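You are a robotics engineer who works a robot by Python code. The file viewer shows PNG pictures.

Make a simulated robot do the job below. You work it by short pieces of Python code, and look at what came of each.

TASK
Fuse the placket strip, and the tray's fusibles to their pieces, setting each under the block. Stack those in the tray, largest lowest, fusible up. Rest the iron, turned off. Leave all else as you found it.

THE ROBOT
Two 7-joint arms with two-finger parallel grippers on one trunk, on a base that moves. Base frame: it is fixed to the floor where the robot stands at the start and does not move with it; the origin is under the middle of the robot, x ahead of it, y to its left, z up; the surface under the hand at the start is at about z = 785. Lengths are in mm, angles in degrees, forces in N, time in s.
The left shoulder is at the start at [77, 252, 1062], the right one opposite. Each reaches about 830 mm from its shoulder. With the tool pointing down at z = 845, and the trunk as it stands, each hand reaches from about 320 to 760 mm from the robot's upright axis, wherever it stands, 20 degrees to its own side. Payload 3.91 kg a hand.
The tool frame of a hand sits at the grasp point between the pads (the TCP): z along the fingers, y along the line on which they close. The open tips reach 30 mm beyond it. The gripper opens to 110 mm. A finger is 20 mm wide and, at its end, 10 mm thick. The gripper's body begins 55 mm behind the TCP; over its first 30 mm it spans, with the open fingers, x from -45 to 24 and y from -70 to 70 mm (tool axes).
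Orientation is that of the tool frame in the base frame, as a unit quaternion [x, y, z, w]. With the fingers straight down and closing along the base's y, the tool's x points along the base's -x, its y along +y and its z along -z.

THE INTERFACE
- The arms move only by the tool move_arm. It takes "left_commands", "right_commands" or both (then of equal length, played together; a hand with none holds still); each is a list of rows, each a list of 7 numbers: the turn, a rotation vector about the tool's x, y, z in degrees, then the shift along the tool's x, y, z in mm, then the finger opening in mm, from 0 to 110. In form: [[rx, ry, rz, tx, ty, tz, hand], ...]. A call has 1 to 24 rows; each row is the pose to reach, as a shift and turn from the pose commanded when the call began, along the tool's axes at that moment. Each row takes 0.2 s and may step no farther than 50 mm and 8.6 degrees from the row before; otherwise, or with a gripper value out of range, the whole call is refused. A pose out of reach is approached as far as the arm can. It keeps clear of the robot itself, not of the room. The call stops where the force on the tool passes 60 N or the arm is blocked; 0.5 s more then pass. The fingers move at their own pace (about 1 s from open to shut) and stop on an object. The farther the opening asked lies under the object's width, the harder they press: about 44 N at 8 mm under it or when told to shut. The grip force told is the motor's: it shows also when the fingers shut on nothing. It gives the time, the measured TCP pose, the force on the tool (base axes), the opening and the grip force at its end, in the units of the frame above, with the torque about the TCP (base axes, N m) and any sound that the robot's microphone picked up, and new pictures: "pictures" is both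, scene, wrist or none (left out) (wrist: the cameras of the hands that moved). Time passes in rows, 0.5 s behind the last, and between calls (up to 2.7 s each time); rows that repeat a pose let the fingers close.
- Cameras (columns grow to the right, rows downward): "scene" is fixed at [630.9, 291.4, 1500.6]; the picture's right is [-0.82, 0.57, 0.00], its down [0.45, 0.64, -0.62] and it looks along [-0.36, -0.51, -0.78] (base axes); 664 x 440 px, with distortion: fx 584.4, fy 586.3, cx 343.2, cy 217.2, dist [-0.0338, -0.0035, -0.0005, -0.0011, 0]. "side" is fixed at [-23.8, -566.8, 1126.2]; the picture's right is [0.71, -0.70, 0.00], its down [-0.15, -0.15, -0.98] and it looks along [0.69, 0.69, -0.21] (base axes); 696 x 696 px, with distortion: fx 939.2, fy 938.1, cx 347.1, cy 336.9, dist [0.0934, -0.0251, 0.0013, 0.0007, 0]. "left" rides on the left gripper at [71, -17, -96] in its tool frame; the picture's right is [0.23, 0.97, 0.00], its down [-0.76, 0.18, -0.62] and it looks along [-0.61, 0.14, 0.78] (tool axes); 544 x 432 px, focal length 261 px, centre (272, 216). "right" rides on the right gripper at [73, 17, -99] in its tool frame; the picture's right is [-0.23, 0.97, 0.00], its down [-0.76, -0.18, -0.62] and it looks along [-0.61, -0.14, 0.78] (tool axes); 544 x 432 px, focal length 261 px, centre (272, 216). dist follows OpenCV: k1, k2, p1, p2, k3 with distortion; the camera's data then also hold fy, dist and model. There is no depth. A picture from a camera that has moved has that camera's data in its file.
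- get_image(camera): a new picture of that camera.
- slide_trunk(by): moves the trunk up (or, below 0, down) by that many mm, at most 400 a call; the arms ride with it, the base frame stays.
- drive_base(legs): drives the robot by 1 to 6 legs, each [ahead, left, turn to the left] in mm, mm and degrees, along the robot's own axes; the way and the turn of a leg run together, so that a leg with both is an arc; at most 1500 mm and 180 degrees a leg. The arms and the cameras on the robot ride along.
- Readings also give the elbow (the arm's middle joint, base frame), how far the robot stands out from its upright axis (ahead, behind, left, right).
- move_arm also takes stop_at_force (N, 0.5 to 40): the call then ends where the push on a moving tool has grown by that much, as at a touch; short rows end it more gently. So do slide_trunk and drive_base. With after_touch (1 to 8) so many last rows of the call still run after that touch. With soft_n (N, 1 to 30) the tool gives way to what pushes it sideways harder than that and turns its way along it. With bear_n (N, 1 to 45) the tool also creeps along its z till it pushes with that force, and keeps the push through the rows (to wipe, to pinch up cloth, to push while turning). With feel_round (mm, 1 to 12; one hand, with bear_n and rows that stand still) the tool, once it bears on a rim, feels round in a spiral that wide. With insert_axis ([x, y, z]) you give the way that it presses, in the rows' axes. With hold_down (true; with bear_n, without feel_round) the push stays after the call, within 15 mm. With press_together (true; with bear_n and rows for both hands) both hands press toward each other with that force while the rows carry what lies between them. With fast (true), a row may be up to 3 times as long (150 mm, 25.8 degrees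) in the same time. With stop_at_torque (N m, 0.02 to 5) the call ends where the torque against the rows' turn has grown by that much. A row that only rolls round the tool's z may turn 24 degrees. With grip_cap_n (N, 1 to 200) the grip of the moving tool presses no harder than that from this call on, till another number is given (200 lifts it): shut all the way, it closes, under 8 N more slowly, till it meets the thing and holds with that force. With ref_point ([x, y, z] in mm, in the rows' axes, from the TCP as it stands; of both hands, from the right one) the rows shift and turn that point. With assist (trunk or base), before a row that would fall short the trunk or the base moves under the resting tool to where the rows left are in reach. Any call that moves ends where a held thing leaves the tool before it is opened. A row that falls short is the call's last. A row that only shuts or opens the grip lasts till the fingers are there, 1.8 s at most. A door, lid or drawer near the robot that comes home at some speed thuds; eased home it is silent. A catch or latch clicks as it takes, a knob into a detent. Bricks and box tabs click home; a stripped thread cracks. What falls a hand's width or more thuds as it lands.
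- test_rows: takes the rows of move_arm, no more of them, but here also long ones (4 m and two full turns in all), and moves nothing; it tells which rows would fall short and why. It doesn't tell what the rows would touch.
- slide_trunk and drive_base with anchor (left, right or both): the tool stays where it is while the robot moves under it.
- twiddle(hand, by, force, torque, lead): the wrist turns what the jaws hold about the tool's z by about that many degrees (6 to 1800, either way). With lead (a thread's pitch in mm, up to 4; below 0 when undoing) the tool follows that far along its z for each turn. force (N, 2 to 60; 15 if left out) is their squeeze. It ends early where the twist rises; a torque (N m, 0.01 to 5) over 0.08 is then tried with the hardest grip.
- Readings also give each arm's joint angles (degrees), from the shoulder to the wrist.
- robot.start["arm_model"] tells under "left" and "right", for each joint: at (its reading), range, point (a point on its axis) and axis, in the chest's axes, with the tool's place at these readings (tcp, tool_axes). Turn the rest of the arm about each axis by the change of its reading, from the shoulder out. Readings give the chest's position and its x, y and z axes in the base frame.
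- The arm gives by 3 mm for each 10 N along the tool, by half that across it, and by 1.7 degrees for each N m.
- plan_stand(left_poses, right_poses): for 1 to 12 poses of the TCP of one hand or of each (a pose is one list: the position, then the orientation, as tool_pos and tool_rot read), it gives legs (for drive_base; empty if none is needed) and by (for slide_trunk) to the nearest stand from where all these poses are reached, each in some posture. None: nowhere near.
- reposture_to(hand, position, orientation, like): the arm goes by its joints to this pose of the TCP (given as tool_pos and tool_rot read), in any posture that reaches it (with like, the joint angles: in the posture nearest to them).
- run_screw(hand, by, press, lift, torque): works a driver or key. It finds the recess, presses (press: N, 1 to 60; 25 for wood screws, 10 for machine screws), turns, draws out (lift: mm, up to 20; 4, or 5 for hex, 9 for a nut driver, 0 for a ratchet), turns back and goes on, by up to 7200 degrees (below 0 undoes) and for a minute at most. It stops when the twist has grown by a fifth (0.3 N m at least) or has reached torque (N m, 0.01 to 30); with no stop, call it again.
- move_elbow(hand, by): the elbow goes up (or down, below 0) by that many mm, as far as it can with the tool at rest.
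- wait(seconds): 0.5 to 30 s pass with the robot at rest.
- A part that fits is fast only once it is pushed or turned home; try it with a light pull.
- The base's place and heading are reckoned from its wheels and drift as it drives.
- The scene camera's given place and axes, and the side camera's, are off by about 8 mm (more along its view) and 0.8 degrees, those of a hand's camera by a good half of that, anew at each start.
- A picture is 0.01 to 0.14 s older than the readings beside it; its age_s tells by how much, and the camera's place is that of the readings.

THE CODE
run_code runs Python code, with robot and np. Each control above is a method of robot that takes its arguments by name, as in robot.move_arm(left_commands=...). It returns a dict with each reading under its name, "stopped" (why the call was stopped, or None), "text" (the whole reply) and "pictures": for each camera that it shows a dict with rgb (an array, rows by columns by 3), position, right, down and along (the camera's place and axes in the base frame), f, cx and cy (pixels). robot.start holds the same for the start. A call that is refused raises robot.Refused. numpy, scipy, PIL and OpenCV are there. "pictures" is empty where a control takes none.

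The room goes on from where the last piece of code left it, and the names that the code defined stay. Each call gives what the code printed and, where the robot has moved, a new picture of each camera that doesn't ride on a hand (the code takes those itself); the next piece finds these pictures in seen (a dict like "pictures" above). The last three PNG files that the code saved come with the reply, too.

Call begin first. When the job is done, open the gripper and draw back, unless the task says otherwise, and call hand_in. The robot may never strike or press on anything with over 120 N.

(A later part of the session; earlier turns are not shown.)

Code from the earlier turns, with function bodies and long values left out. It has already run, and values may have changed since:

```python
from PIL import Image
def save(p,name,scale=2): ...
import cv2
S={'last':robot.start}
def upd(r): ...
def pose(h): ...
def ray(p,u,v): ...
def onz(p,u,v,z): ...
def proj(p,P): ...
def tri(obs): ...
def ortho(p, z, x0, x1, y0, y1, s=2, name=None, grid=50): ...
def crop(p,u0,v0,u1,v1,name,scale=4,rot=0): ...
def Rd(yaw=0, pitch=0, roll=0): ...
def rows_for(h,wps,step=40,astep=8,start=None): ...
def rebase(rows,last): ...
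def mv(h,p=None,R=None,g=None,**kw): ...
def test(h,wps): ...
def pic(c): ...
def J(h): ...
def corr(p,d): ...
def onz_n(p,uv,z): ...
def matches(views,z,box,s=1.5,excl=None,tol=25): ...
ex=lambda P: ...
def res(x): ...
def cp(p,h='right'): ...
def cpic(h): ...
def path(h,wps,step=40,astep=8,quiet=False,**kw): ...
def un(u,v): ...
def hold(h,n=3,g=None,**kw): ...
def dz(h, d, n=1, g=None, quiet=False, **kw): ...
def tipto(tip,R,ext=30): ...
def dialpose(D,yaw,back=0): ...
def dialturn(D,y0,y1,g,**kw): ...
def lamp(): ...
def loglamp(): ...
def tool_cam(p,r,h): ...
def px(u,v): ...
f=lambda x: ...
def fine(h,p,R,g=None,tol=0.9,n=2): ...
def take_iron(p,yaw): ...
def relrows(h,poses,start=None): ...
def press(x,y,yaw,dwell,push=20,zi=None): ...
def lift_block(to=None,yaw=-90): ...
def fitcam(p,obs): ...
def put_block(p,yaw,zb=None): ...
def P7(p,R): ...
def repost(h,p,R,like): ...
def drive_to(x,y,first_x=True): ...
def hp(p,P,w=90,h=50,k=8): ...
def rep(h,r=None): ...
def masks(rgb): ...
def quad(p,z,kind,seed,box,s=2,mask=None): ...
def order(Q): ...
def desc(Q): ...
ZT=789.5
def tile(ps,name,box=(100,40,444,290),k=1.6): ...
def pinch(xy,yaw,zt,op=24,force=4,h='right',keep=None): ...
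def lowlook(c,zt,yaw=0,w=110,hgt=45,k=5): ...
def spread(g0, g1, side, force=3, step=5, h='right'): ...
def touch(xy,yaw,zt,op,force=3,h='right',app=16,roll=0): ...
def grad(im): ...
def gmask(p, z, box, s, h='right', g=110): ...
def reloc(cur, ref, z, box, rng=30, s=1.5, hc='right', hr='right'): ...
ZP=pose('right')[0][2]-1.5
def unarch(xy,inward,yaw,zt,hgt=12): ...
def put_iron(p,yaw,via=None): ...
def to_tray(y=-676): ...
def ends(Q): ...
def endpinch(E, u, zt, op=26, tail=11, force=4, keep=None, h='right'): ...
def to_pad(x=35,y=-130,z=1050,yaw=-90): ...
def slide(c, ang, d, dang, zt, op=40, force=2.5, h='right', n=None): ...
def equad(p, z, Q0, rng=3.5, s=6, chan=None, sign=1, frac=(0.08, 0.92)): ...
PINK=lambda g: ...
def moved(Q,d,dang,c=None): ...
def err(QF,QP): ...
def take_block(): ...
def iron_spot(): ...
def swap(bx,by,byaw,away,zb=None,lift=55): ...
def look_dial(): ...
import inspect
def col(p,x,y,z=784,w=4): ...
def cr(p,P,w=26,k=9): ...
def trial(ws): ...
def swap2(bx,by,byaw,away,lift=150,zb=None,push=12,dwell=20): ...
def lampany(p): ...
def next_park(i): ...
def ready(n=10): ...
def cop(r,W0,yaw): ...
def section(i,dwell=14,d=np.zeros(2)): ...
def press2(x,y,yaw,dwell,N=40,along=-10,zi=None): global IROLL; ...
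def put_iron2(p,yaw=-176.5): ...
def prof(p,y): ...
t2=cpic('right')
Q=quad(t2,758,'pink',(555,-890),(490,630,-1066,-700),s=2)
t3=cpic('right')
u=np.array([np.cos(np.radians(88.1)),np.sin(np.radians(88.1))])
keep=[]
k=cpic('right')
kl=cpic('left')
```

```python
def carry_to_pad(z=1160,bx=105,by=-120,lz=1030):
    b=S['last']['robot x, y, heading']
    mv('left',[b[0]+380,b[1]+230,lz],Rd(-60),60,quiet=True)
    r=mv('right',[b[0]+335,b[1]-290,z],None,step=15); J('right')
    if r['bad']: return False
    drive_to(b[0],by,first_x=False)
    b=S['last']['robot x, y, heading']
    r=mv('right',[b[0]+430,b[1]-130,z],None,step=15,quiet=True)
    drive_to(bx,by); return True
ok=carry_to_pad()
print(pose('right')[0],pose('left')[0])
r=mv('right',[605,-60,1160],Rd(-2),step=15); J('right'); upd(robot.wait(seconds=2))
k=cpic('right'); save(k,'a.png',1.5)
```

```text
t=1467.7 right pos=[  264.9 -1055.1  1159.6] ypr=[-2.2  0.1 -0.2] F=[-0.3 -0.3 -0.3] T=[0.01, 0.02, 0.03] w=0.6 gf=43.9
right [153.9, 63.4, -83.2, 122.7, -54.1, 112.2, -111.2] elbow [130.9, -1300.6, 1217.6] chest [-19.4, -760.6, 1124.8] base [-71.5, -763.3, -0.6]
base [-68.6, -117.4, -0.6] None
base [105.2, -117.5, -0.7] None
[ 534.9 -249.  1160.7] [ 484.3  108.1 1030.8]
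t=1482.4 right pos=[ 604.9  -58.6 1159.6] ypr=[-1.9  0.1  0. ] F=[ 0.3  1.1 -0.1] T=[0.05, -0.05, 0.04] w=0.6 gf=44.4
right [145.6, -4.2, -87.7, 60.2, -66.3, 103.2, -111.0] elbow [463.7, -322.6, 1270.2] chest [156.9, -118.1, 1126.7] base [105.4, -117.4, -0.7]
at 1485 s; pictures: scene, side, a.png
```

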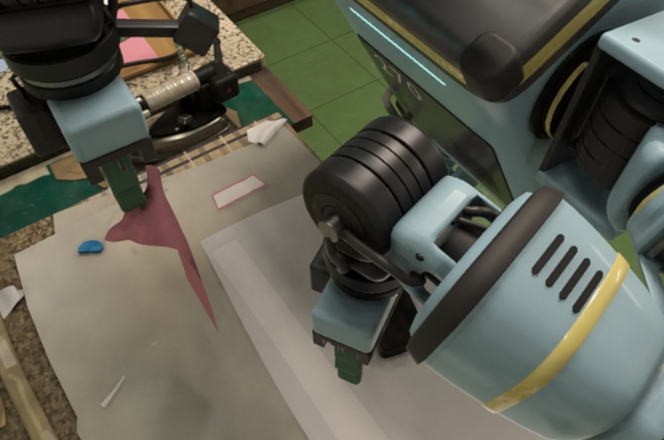

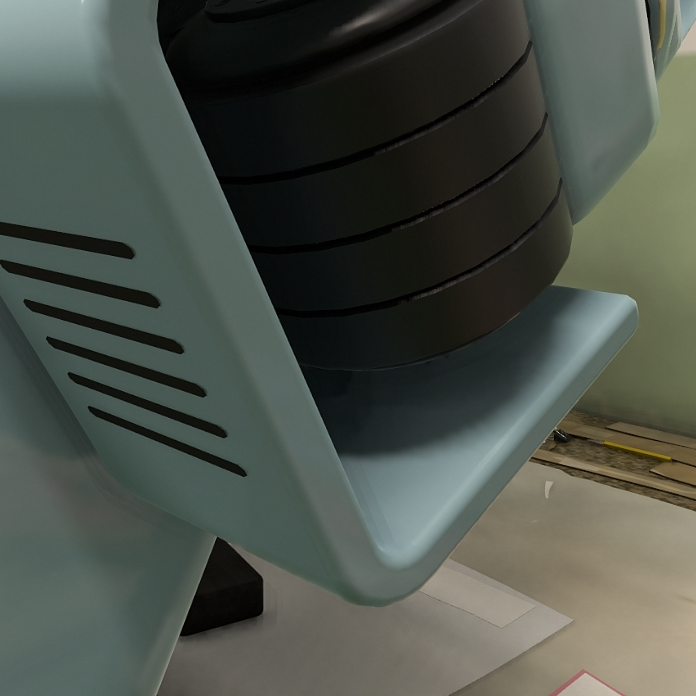

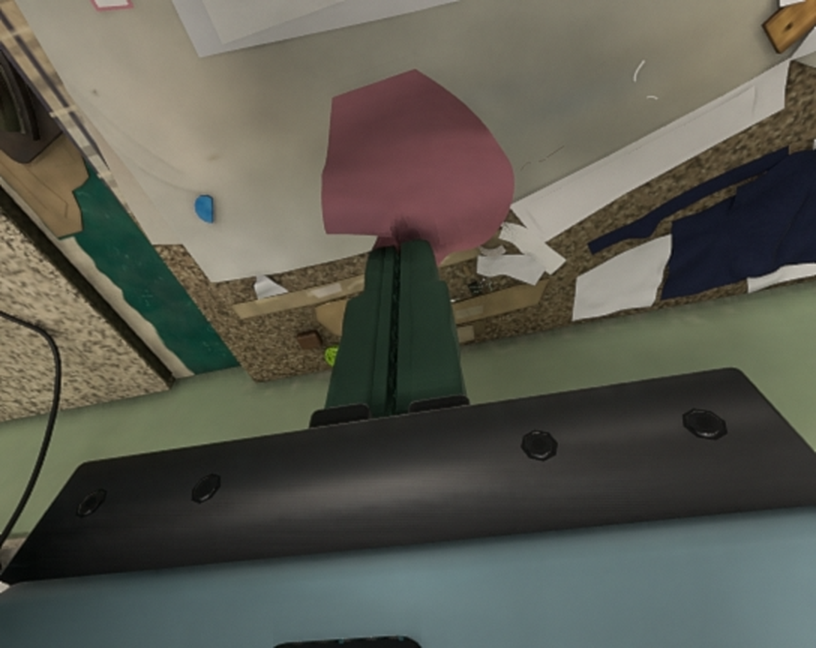

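```python
s=pic('scene'); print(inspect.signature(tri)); 
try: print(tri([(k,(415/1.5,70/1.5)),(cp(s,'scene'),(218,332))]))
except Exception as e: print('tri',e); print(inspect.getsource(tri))
mv('left',[470,200,1030],Rd(-60),60,quiet=True)
drive_to(105,-45,first_x=False)
mv('left',[470,330,960],Rd(-100,25),100,quiet=True)
r=mv('right',[605,55,1160],Rd(-87),step=12,astep=4); J('right'); upd(robot.wait(seconds=2))
k=cpic('right'); kl=cpic('left')
Image.fromarray(np.hstack([k['rgb'],kl['rgb']])).resize((1632,648),Image.LANCZOS).save('a.png')
```

```text
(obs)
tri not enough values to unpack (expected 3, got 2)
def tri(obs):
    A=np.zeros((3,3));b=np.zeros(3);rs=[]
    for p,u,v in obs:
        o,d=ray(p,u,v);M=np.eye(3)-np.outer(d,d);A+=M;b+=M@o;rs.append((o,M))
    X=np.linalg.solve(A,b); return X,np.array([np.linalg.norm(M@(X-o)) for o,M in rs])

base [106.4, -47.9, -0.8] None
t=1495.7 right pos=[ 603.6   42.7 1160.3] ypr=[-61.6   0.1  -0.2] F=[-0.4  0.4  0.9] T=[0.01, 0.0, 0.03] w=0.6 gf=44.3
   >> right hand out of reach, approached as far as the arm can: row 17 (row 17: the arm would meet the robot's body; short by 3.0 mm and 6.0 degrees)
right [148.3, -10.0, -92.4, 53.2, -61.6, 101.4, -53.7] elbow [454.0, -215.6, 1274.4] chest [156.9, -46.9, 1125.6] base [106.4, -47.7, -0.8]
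at 1498 s; pictures: scene, side, a.png
```

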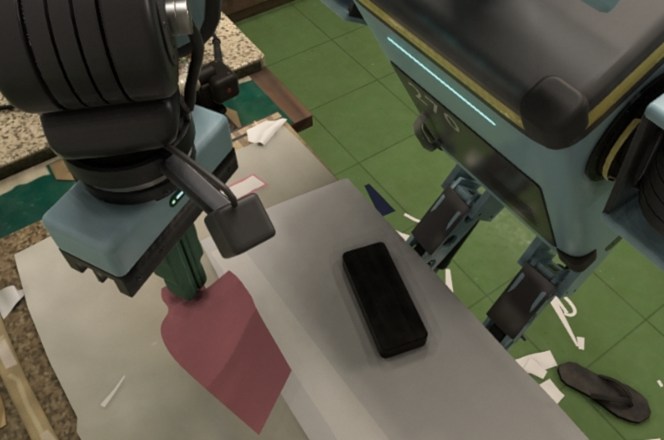

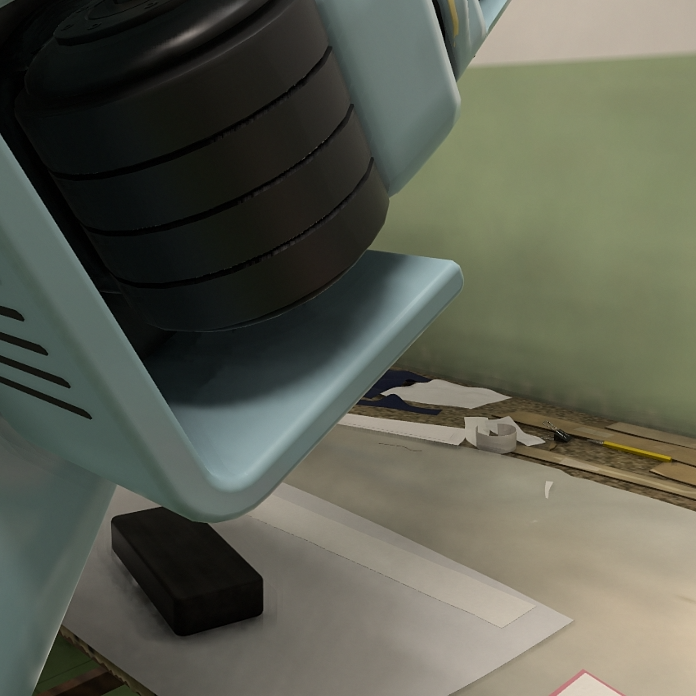

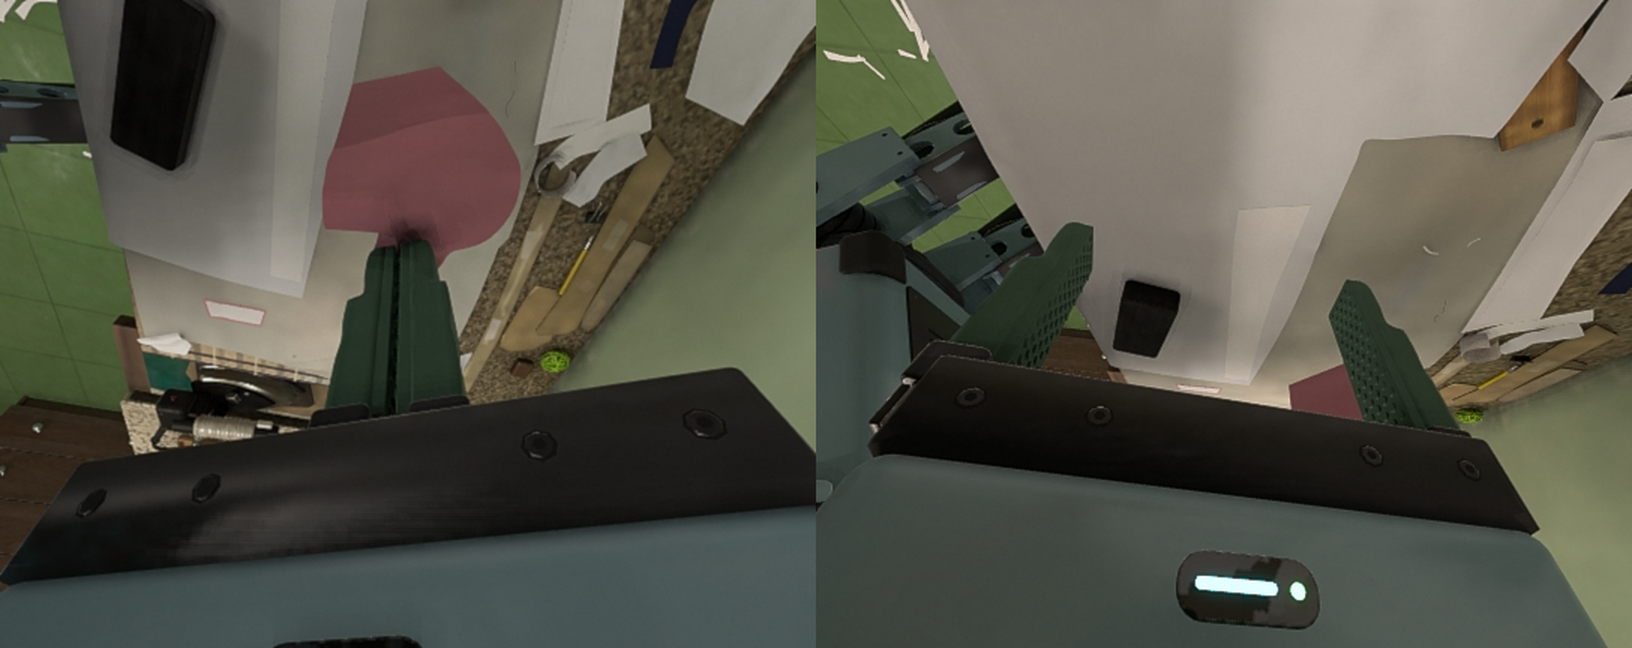

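```python
s=cp(pic('scene'),'scene'); k=cpic('right')
A=tri([(k,440/1.5,67/1.5),(s,260,433)]); B=tri([(k,353/1.5,85/1.5),(s,291,371)]); print(A,B)
print(np.degrees(np.arctan2(*(A[0]-B[0])[[1,0]])))
test('right',[([603,35,1150],Rd(-80)),([603,-100,1020],Rd(-80)),([603,-250,830],Rd(-10))])
```

```text
(array([604.8,  96.3, 953.2]), array([10.5, 10.5])) (array([553.7,  73.3, 976.4]), array([9.6, 9.6]))
24.27221831508839
every row is in reach
at 1501 s; pictures: scene, side
```

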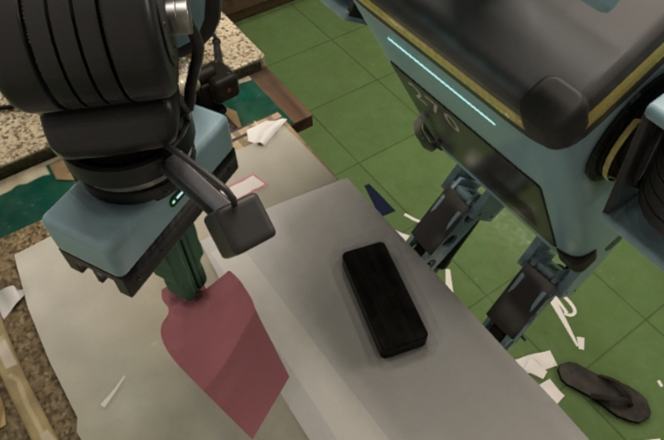

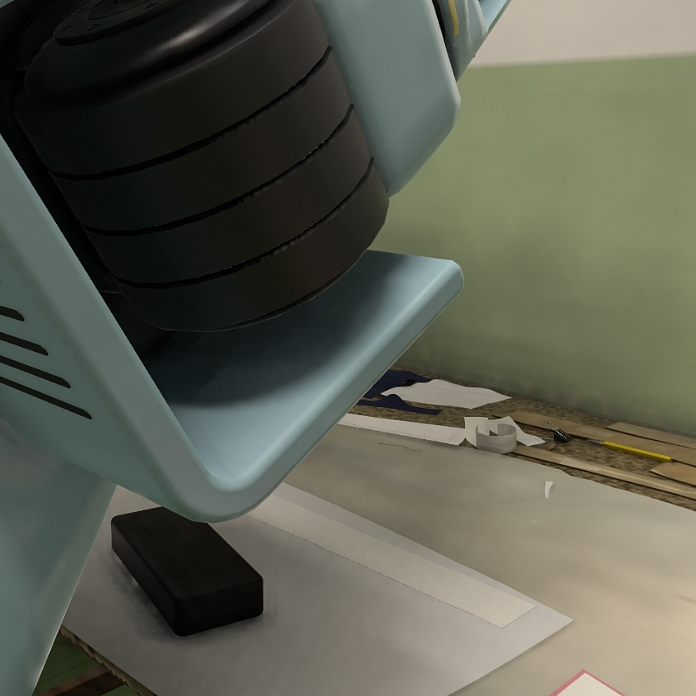

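```python
r=mv('right',[605,25,1140],Rd(-84),step=5,astep=3,quiet=True); upd(robot.wait(seconds=4))
s0=pic('scene')
r=path('right',[([605,22,1118],Rd(-84)),([605,-120,990],Rd(-80))],step=12)
k=cpic('right'); kl=cpic('left')
Image.fromarray(np.hstack([k['rgb'],kl['rgb']])).resize((1632,648),Image.LANCZOS).save('a.png')
ortho(kl,784,500,720,-200,150,s=2.5,name='b.png')
```

```text
t=1514.2 right pos=[ 605.2 -121.2  989.9] ypr=[-80.2  -0.3  -0.1] F=[-0.3  0.   0.1] T=[-0.05, -0.03, 0.01] w=0.6 gf=44.4
at 1514 s; pictures: scene, side, a.png, b.png
```

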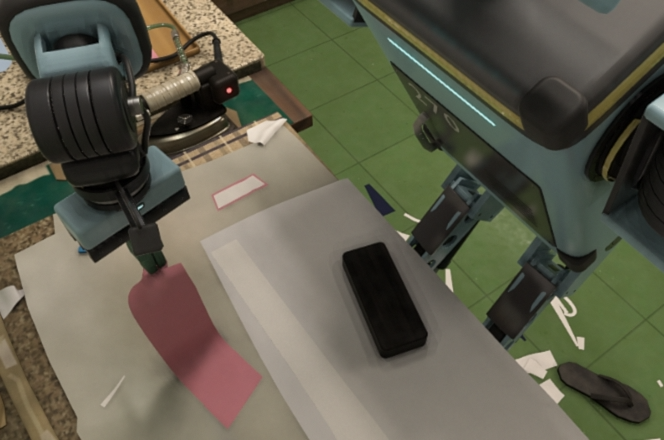

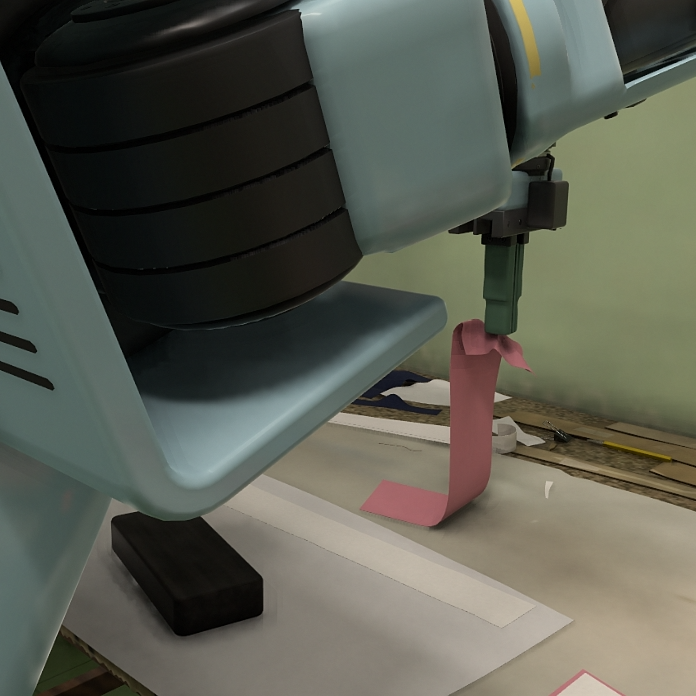

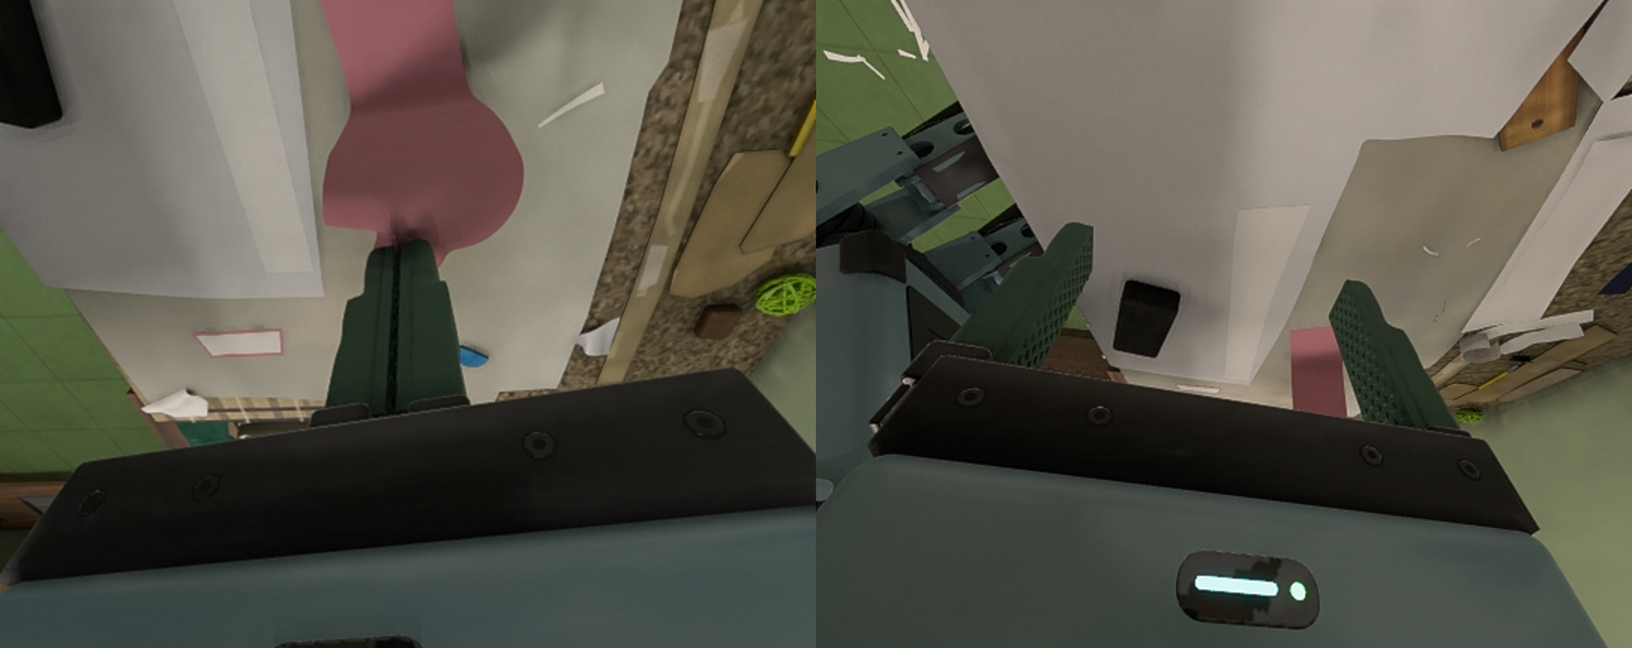

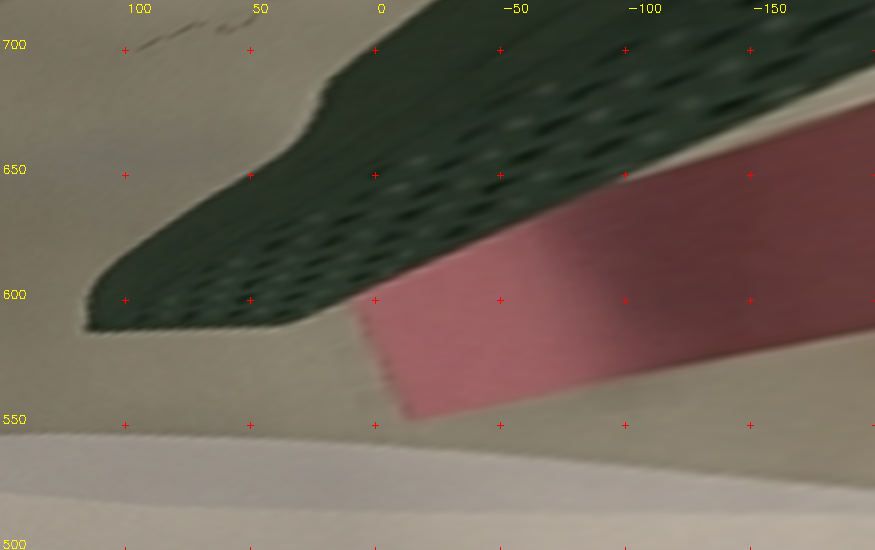

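```python
r=path('right',[([597,-165,945],Rd(-72)),([594,-212,890],Rd(-45))],step=7,astep=4)
k=cpic('right'); sd=pic('side'); sc=pic('scene')
Image.fromarray(np.hstack([cv2.resize(k['rgb'],(816,648)),cv2.resize(sd['rgb'][372:696,340:696],(712,648))])).save('a.png')
```

```text
t=1519.0 right pos=[ 595.5 -211.6  889.3] ypr=[-45.    0.4   0.2] F=[ 0.4 -0.6  0.1] T=[-0.01, -0.02, -0.03] w=0.6 gf=44.0
at 1519 s; pictures: scene, side, a.png
```

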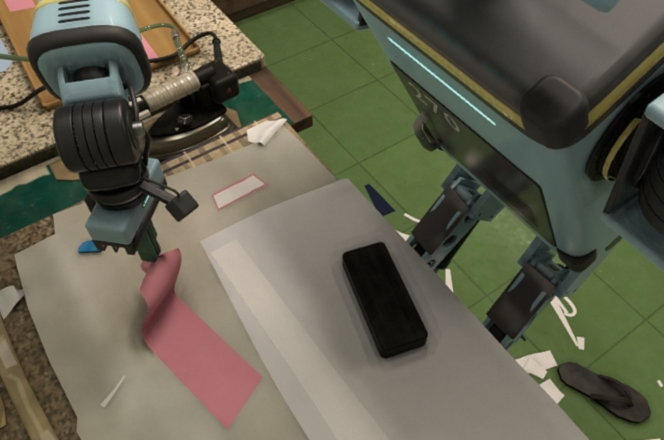

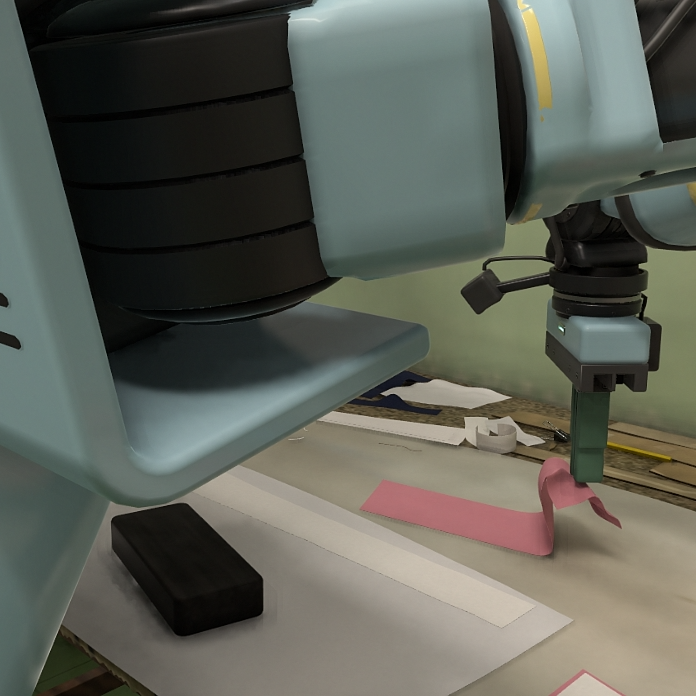

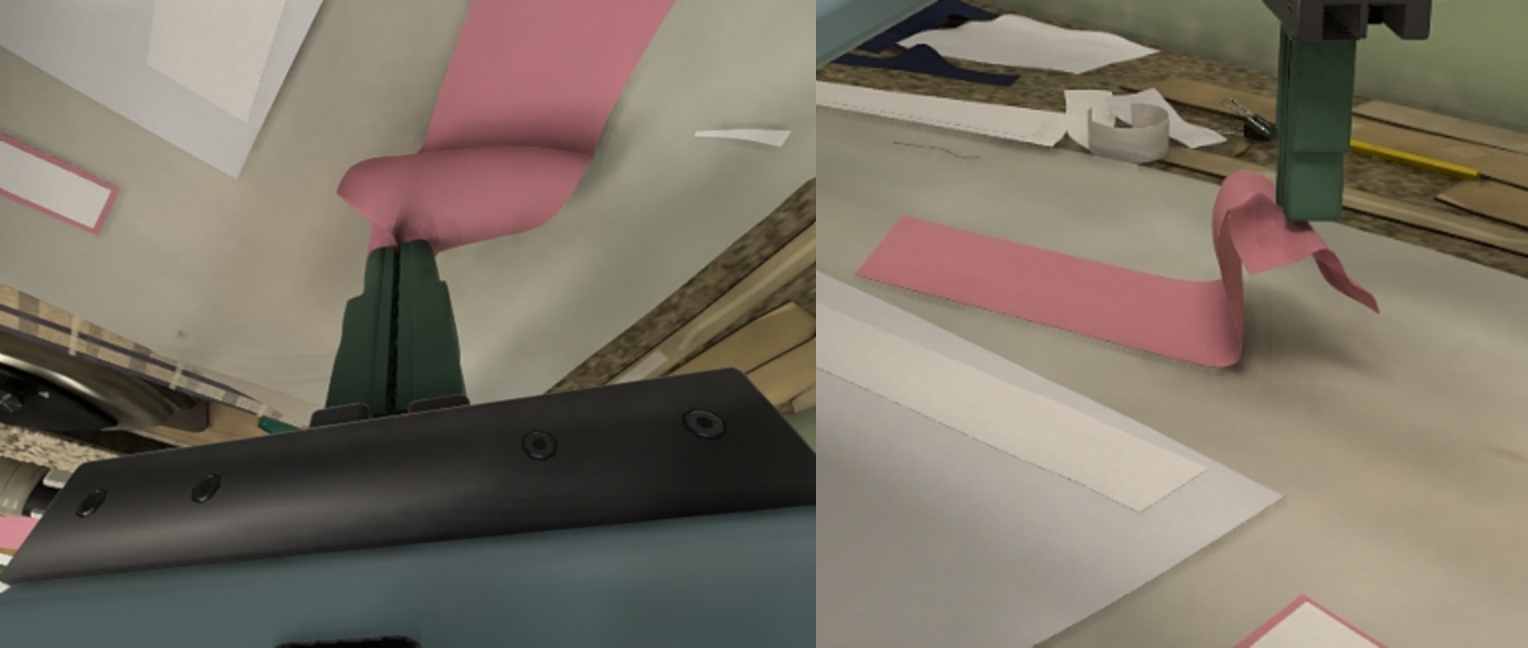

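```python
r=path('right',[([600,-243,865],Rd(-25)),([602,-265,846],Rd(-12))],step=5,astep=4)
def look2(name='a.png',box=(372,696,340,696)):
    k=cpic('right'); sd=pic('side')
    Image.fromarray(np.hstack([cv2.resize(k['rgb'],(816,648),interpolation=cv2.INTER_CUBIC),cv2.resize(sd['rgb'][box[0]:box[1],box[2]:box[3]],(int(648*(box[3]-box[2])/(box[1]-box[0])),648),interpolation=cv2.INTER_CUBIC)])).save(name); return k
k=look2(box=(450,640,470,696))
```

```text
t=1522.3 right pos=[ 602.5 -264.2  846.5] ypr=[-11.9  -0.3   0.2] F=[ 0.  -0.1 -0.1] T=[0.02, -0.02, 0.02] w=0.6 gf=43.3
at 1523 s; pictures: scene, side, a.png
```

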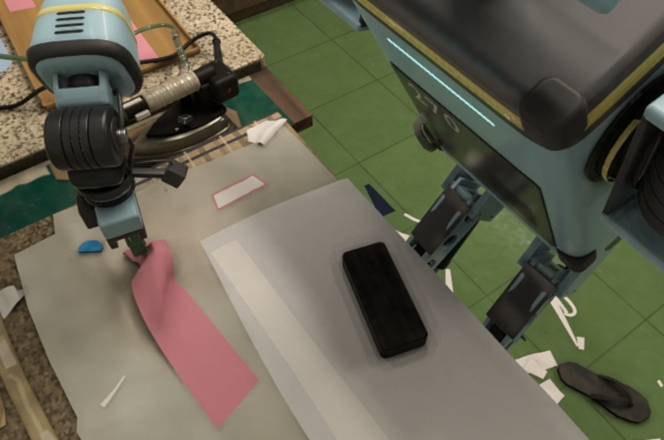

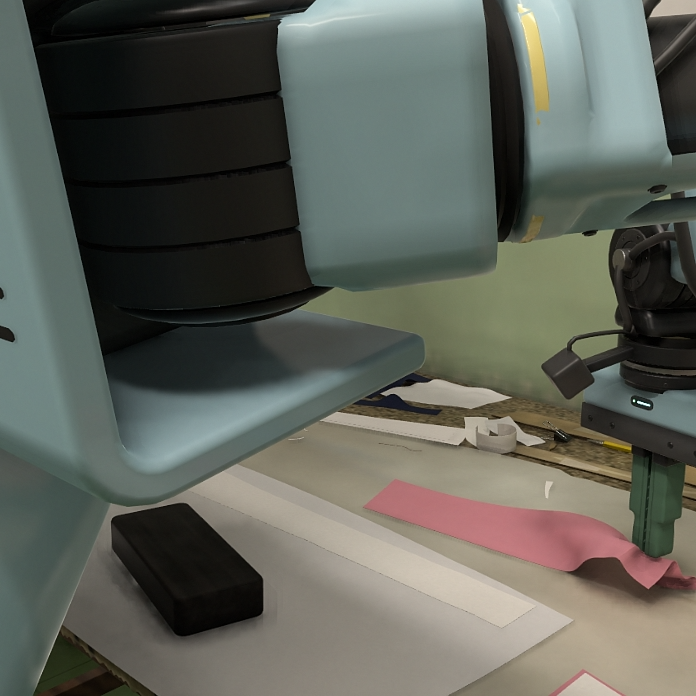

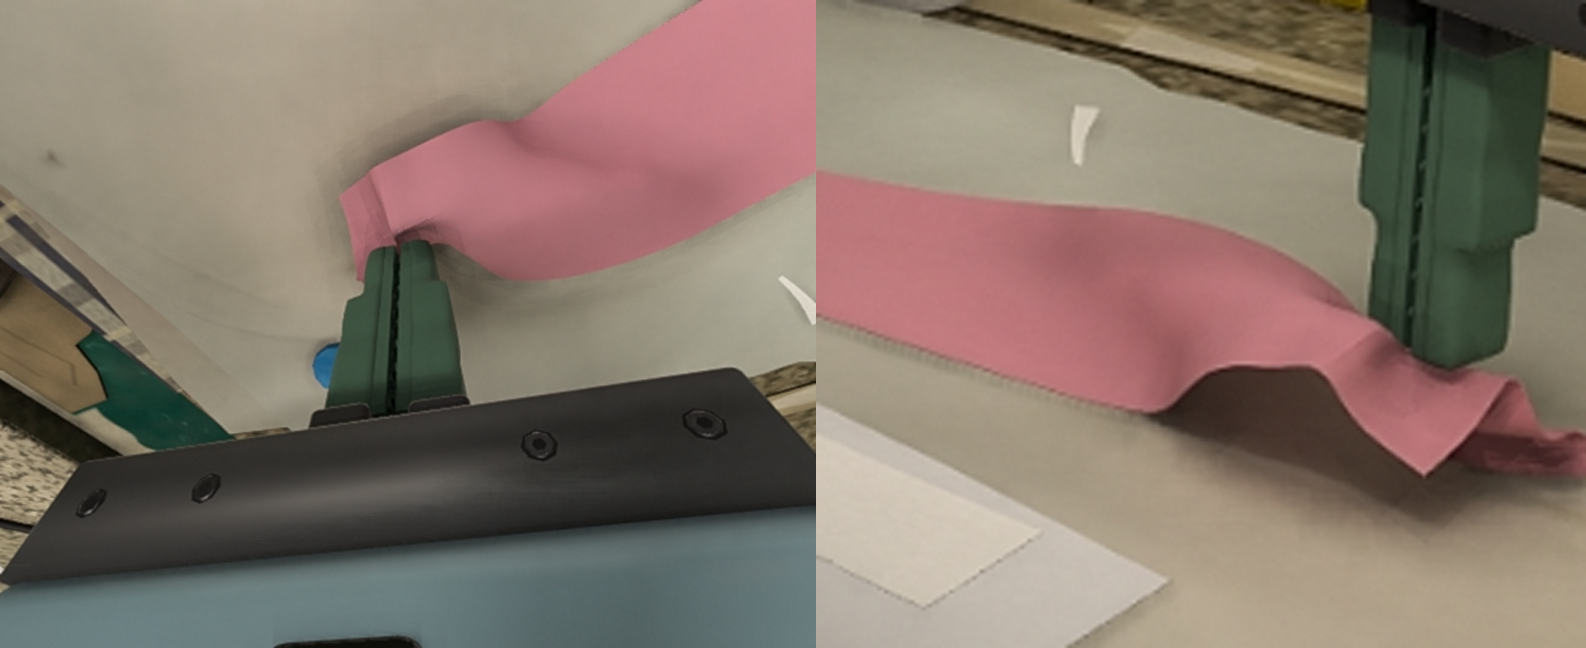

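```python
r=path('right',[([602,-262,832],Rd(-8)),([603,-266,ZP+3],Rd(-5))],step=3,astep=3,quiet=True)
upd(robot.move_arm(right_commands=[[0,0,0,0,0,0,0]]*3,bear_n=3)); rep('right')
k0=cpic('right')
spread(1.2,27,-1,force=3)
k1=cpic('right')
dz('right',6,2,quiet=True); dz('right',30,2,quiet=True)
mv('right',[570,-250,900],Rd(0),100,quiet=True)
k=look2(box=(450,640,470,696))
Image.fromarray(np.hstack([k0['rgb'],k1['rgb']])).resize((1632,648),Image.LANCZOS).save('b.png')
```

```text
t=1525.8 right pos=[ 601.7 -266.3  815.5] ypr=[-5.2  0.1 -0.1] F=[-1.2 -1.3  4.7] T=[-0.03, 0.02, 0.01] w=0.6 gf=44.5
t=1527.3 right pos=[ 600.3 -277.6  815.8] ypr=[-4.9  0.1  0. ] F=[-0.4  1.6  2.3] T=[0.06, -0.03, -0.01] w=27.0 gf=1.0
at 1530 s; pictures: scene, side, a.png, b.png
```

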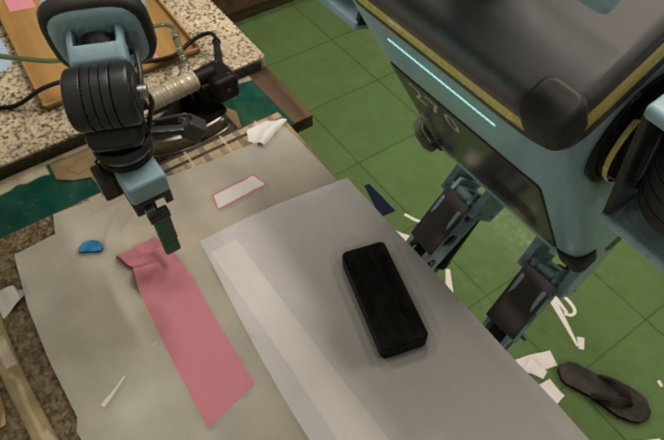

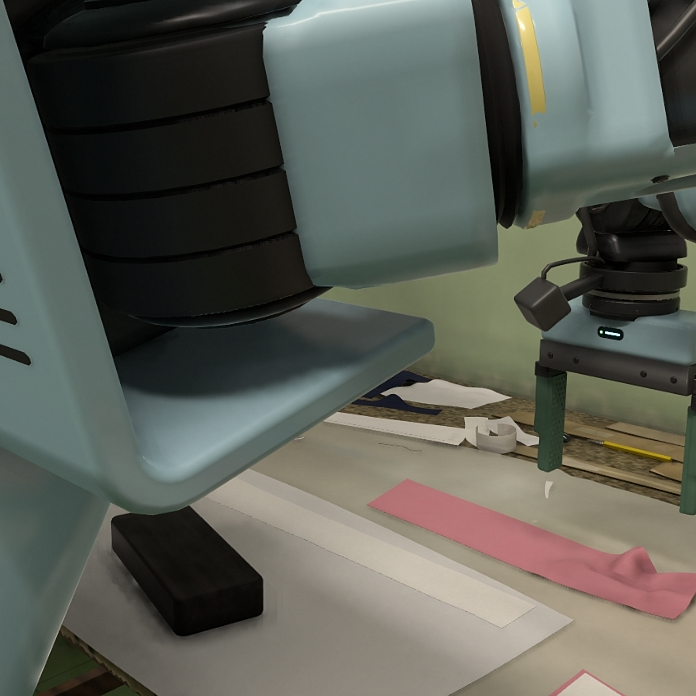

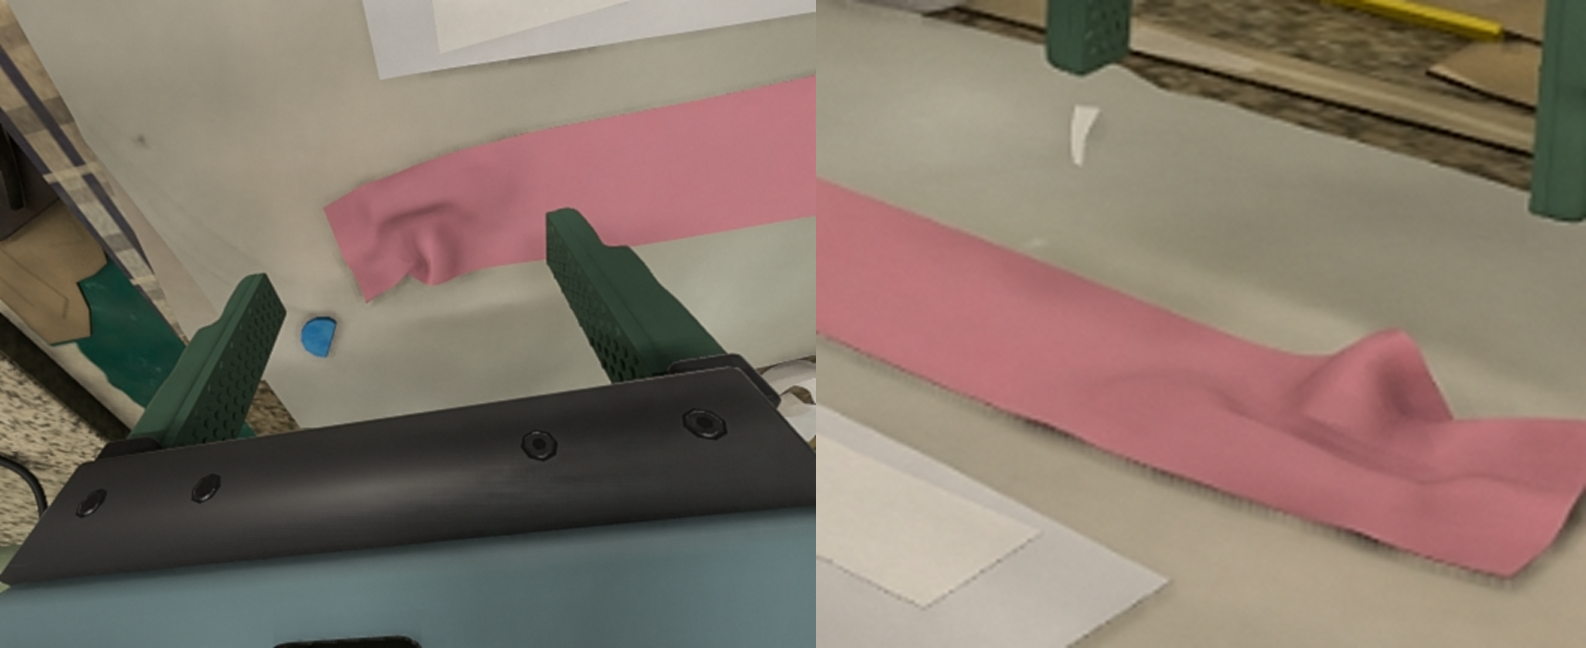

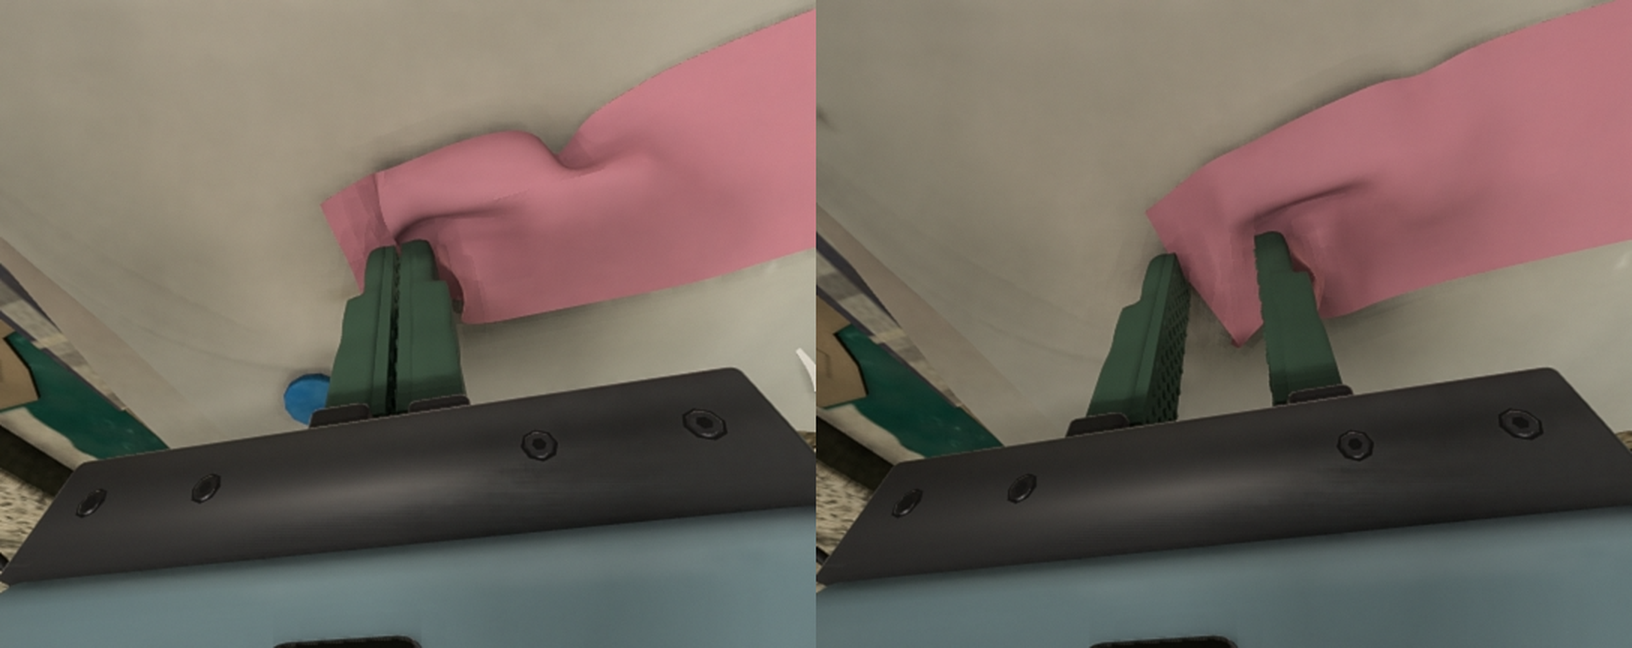

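```python
ka=k
mv('right',[610,-260,890],Rd(-90),100,quiet=True); kb=cpic('right')
Image.fromarray(np.hstack([ortho(q,784,540,690,-340,-170,s=4.5,grid=10) for q in (ka,kb)])).save('a.png')
```

```text
at 1533 s; pictures: scene, side, a.png
```

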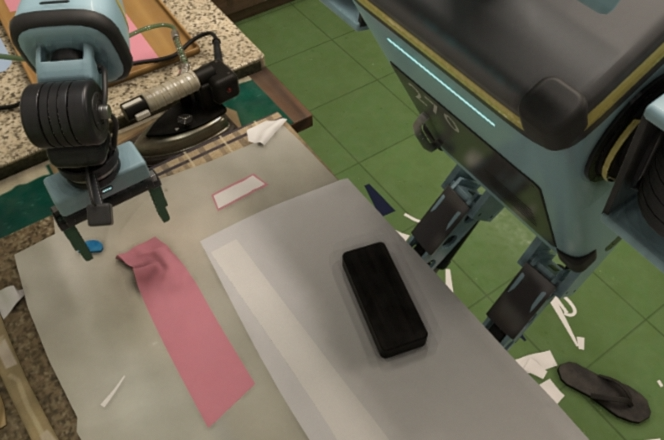

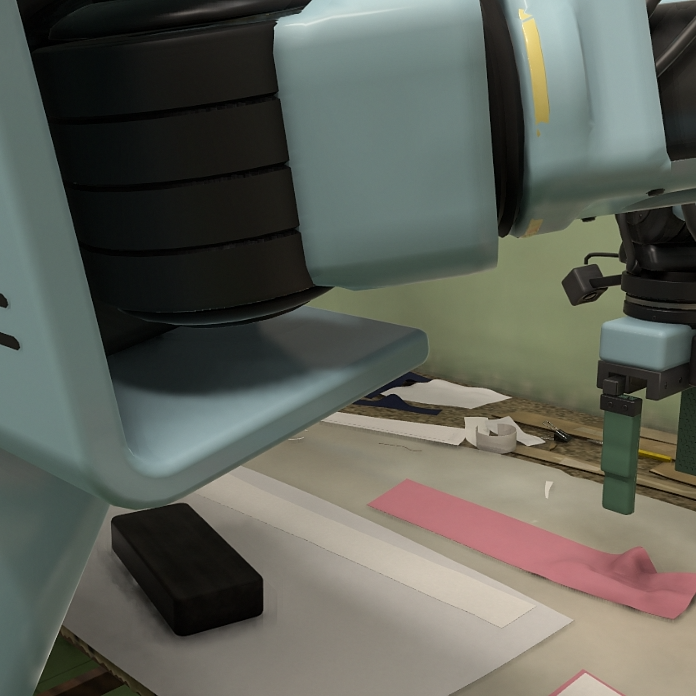

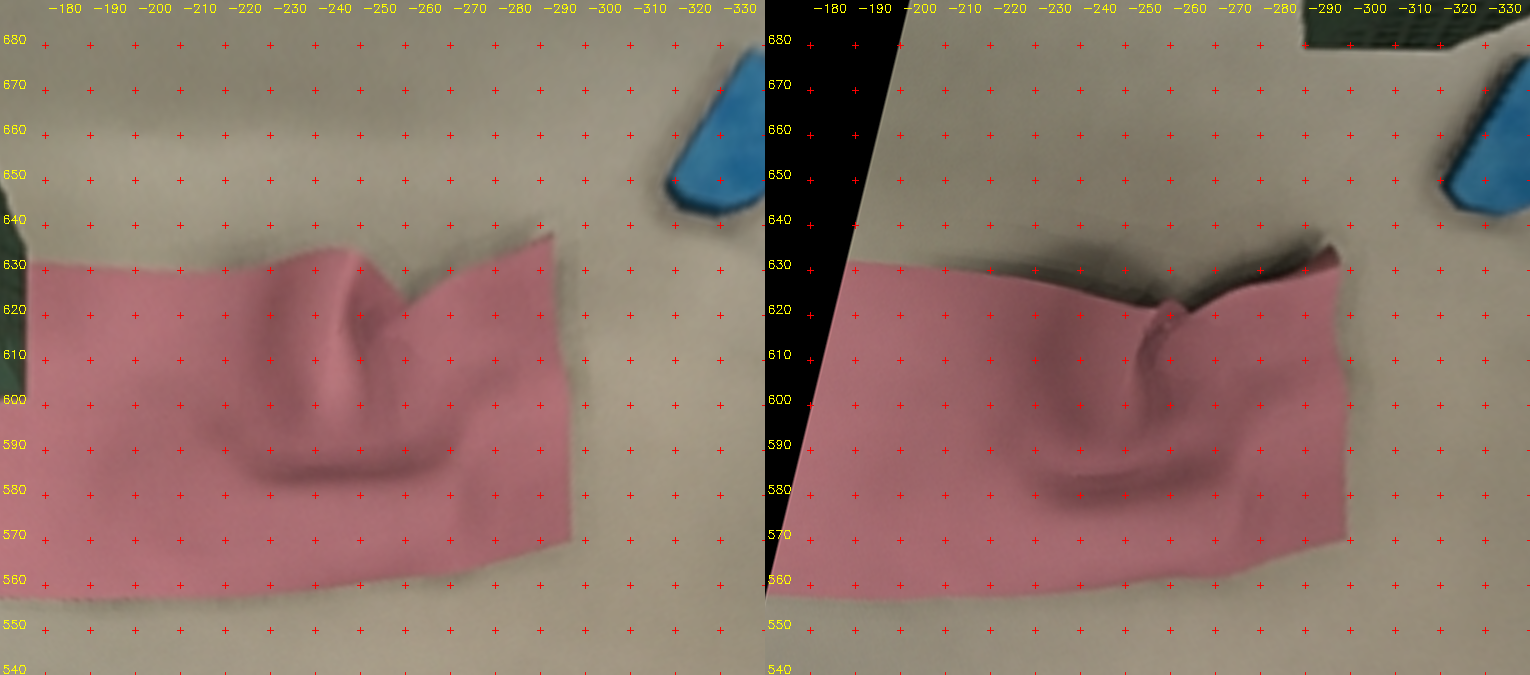

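```python
touch([616,-246],0,ZP+0.5,62,3.5,app=22)
spread(62,88,-1,force=3.5,step=3)
k1=cpic('right')
dz('right',6,2,quiet=True); dz('right',30,2,quiet=True)
mv('right',[570,-250,900],Rd(0),100,quiet=True)
k=look2(box=(450,640,470,696)); ortho(k,784,540,690,-340,-170,s=4.5,grid=10,name='b.png')
```

```text
t=1539.9 right pos=[ 615.3 -246.   816.9] ypr=[ 0.3 -0.1  0. ] F=[-0.5  0.   4.8] T=[-0.12, -0.05, -0.03] w=62.1 gf=0.8
t=1542.2 right pos=[ 616.  -258.1  816.4] ypr=[ 0.1 -0.  -0.1] F=[-0.1  1.6  4.2] T=[-0.08, -0.04, -0.01] w=87.6 gf=0.0
at 1545 s; pictures: scene, side, a.png, b.png
```

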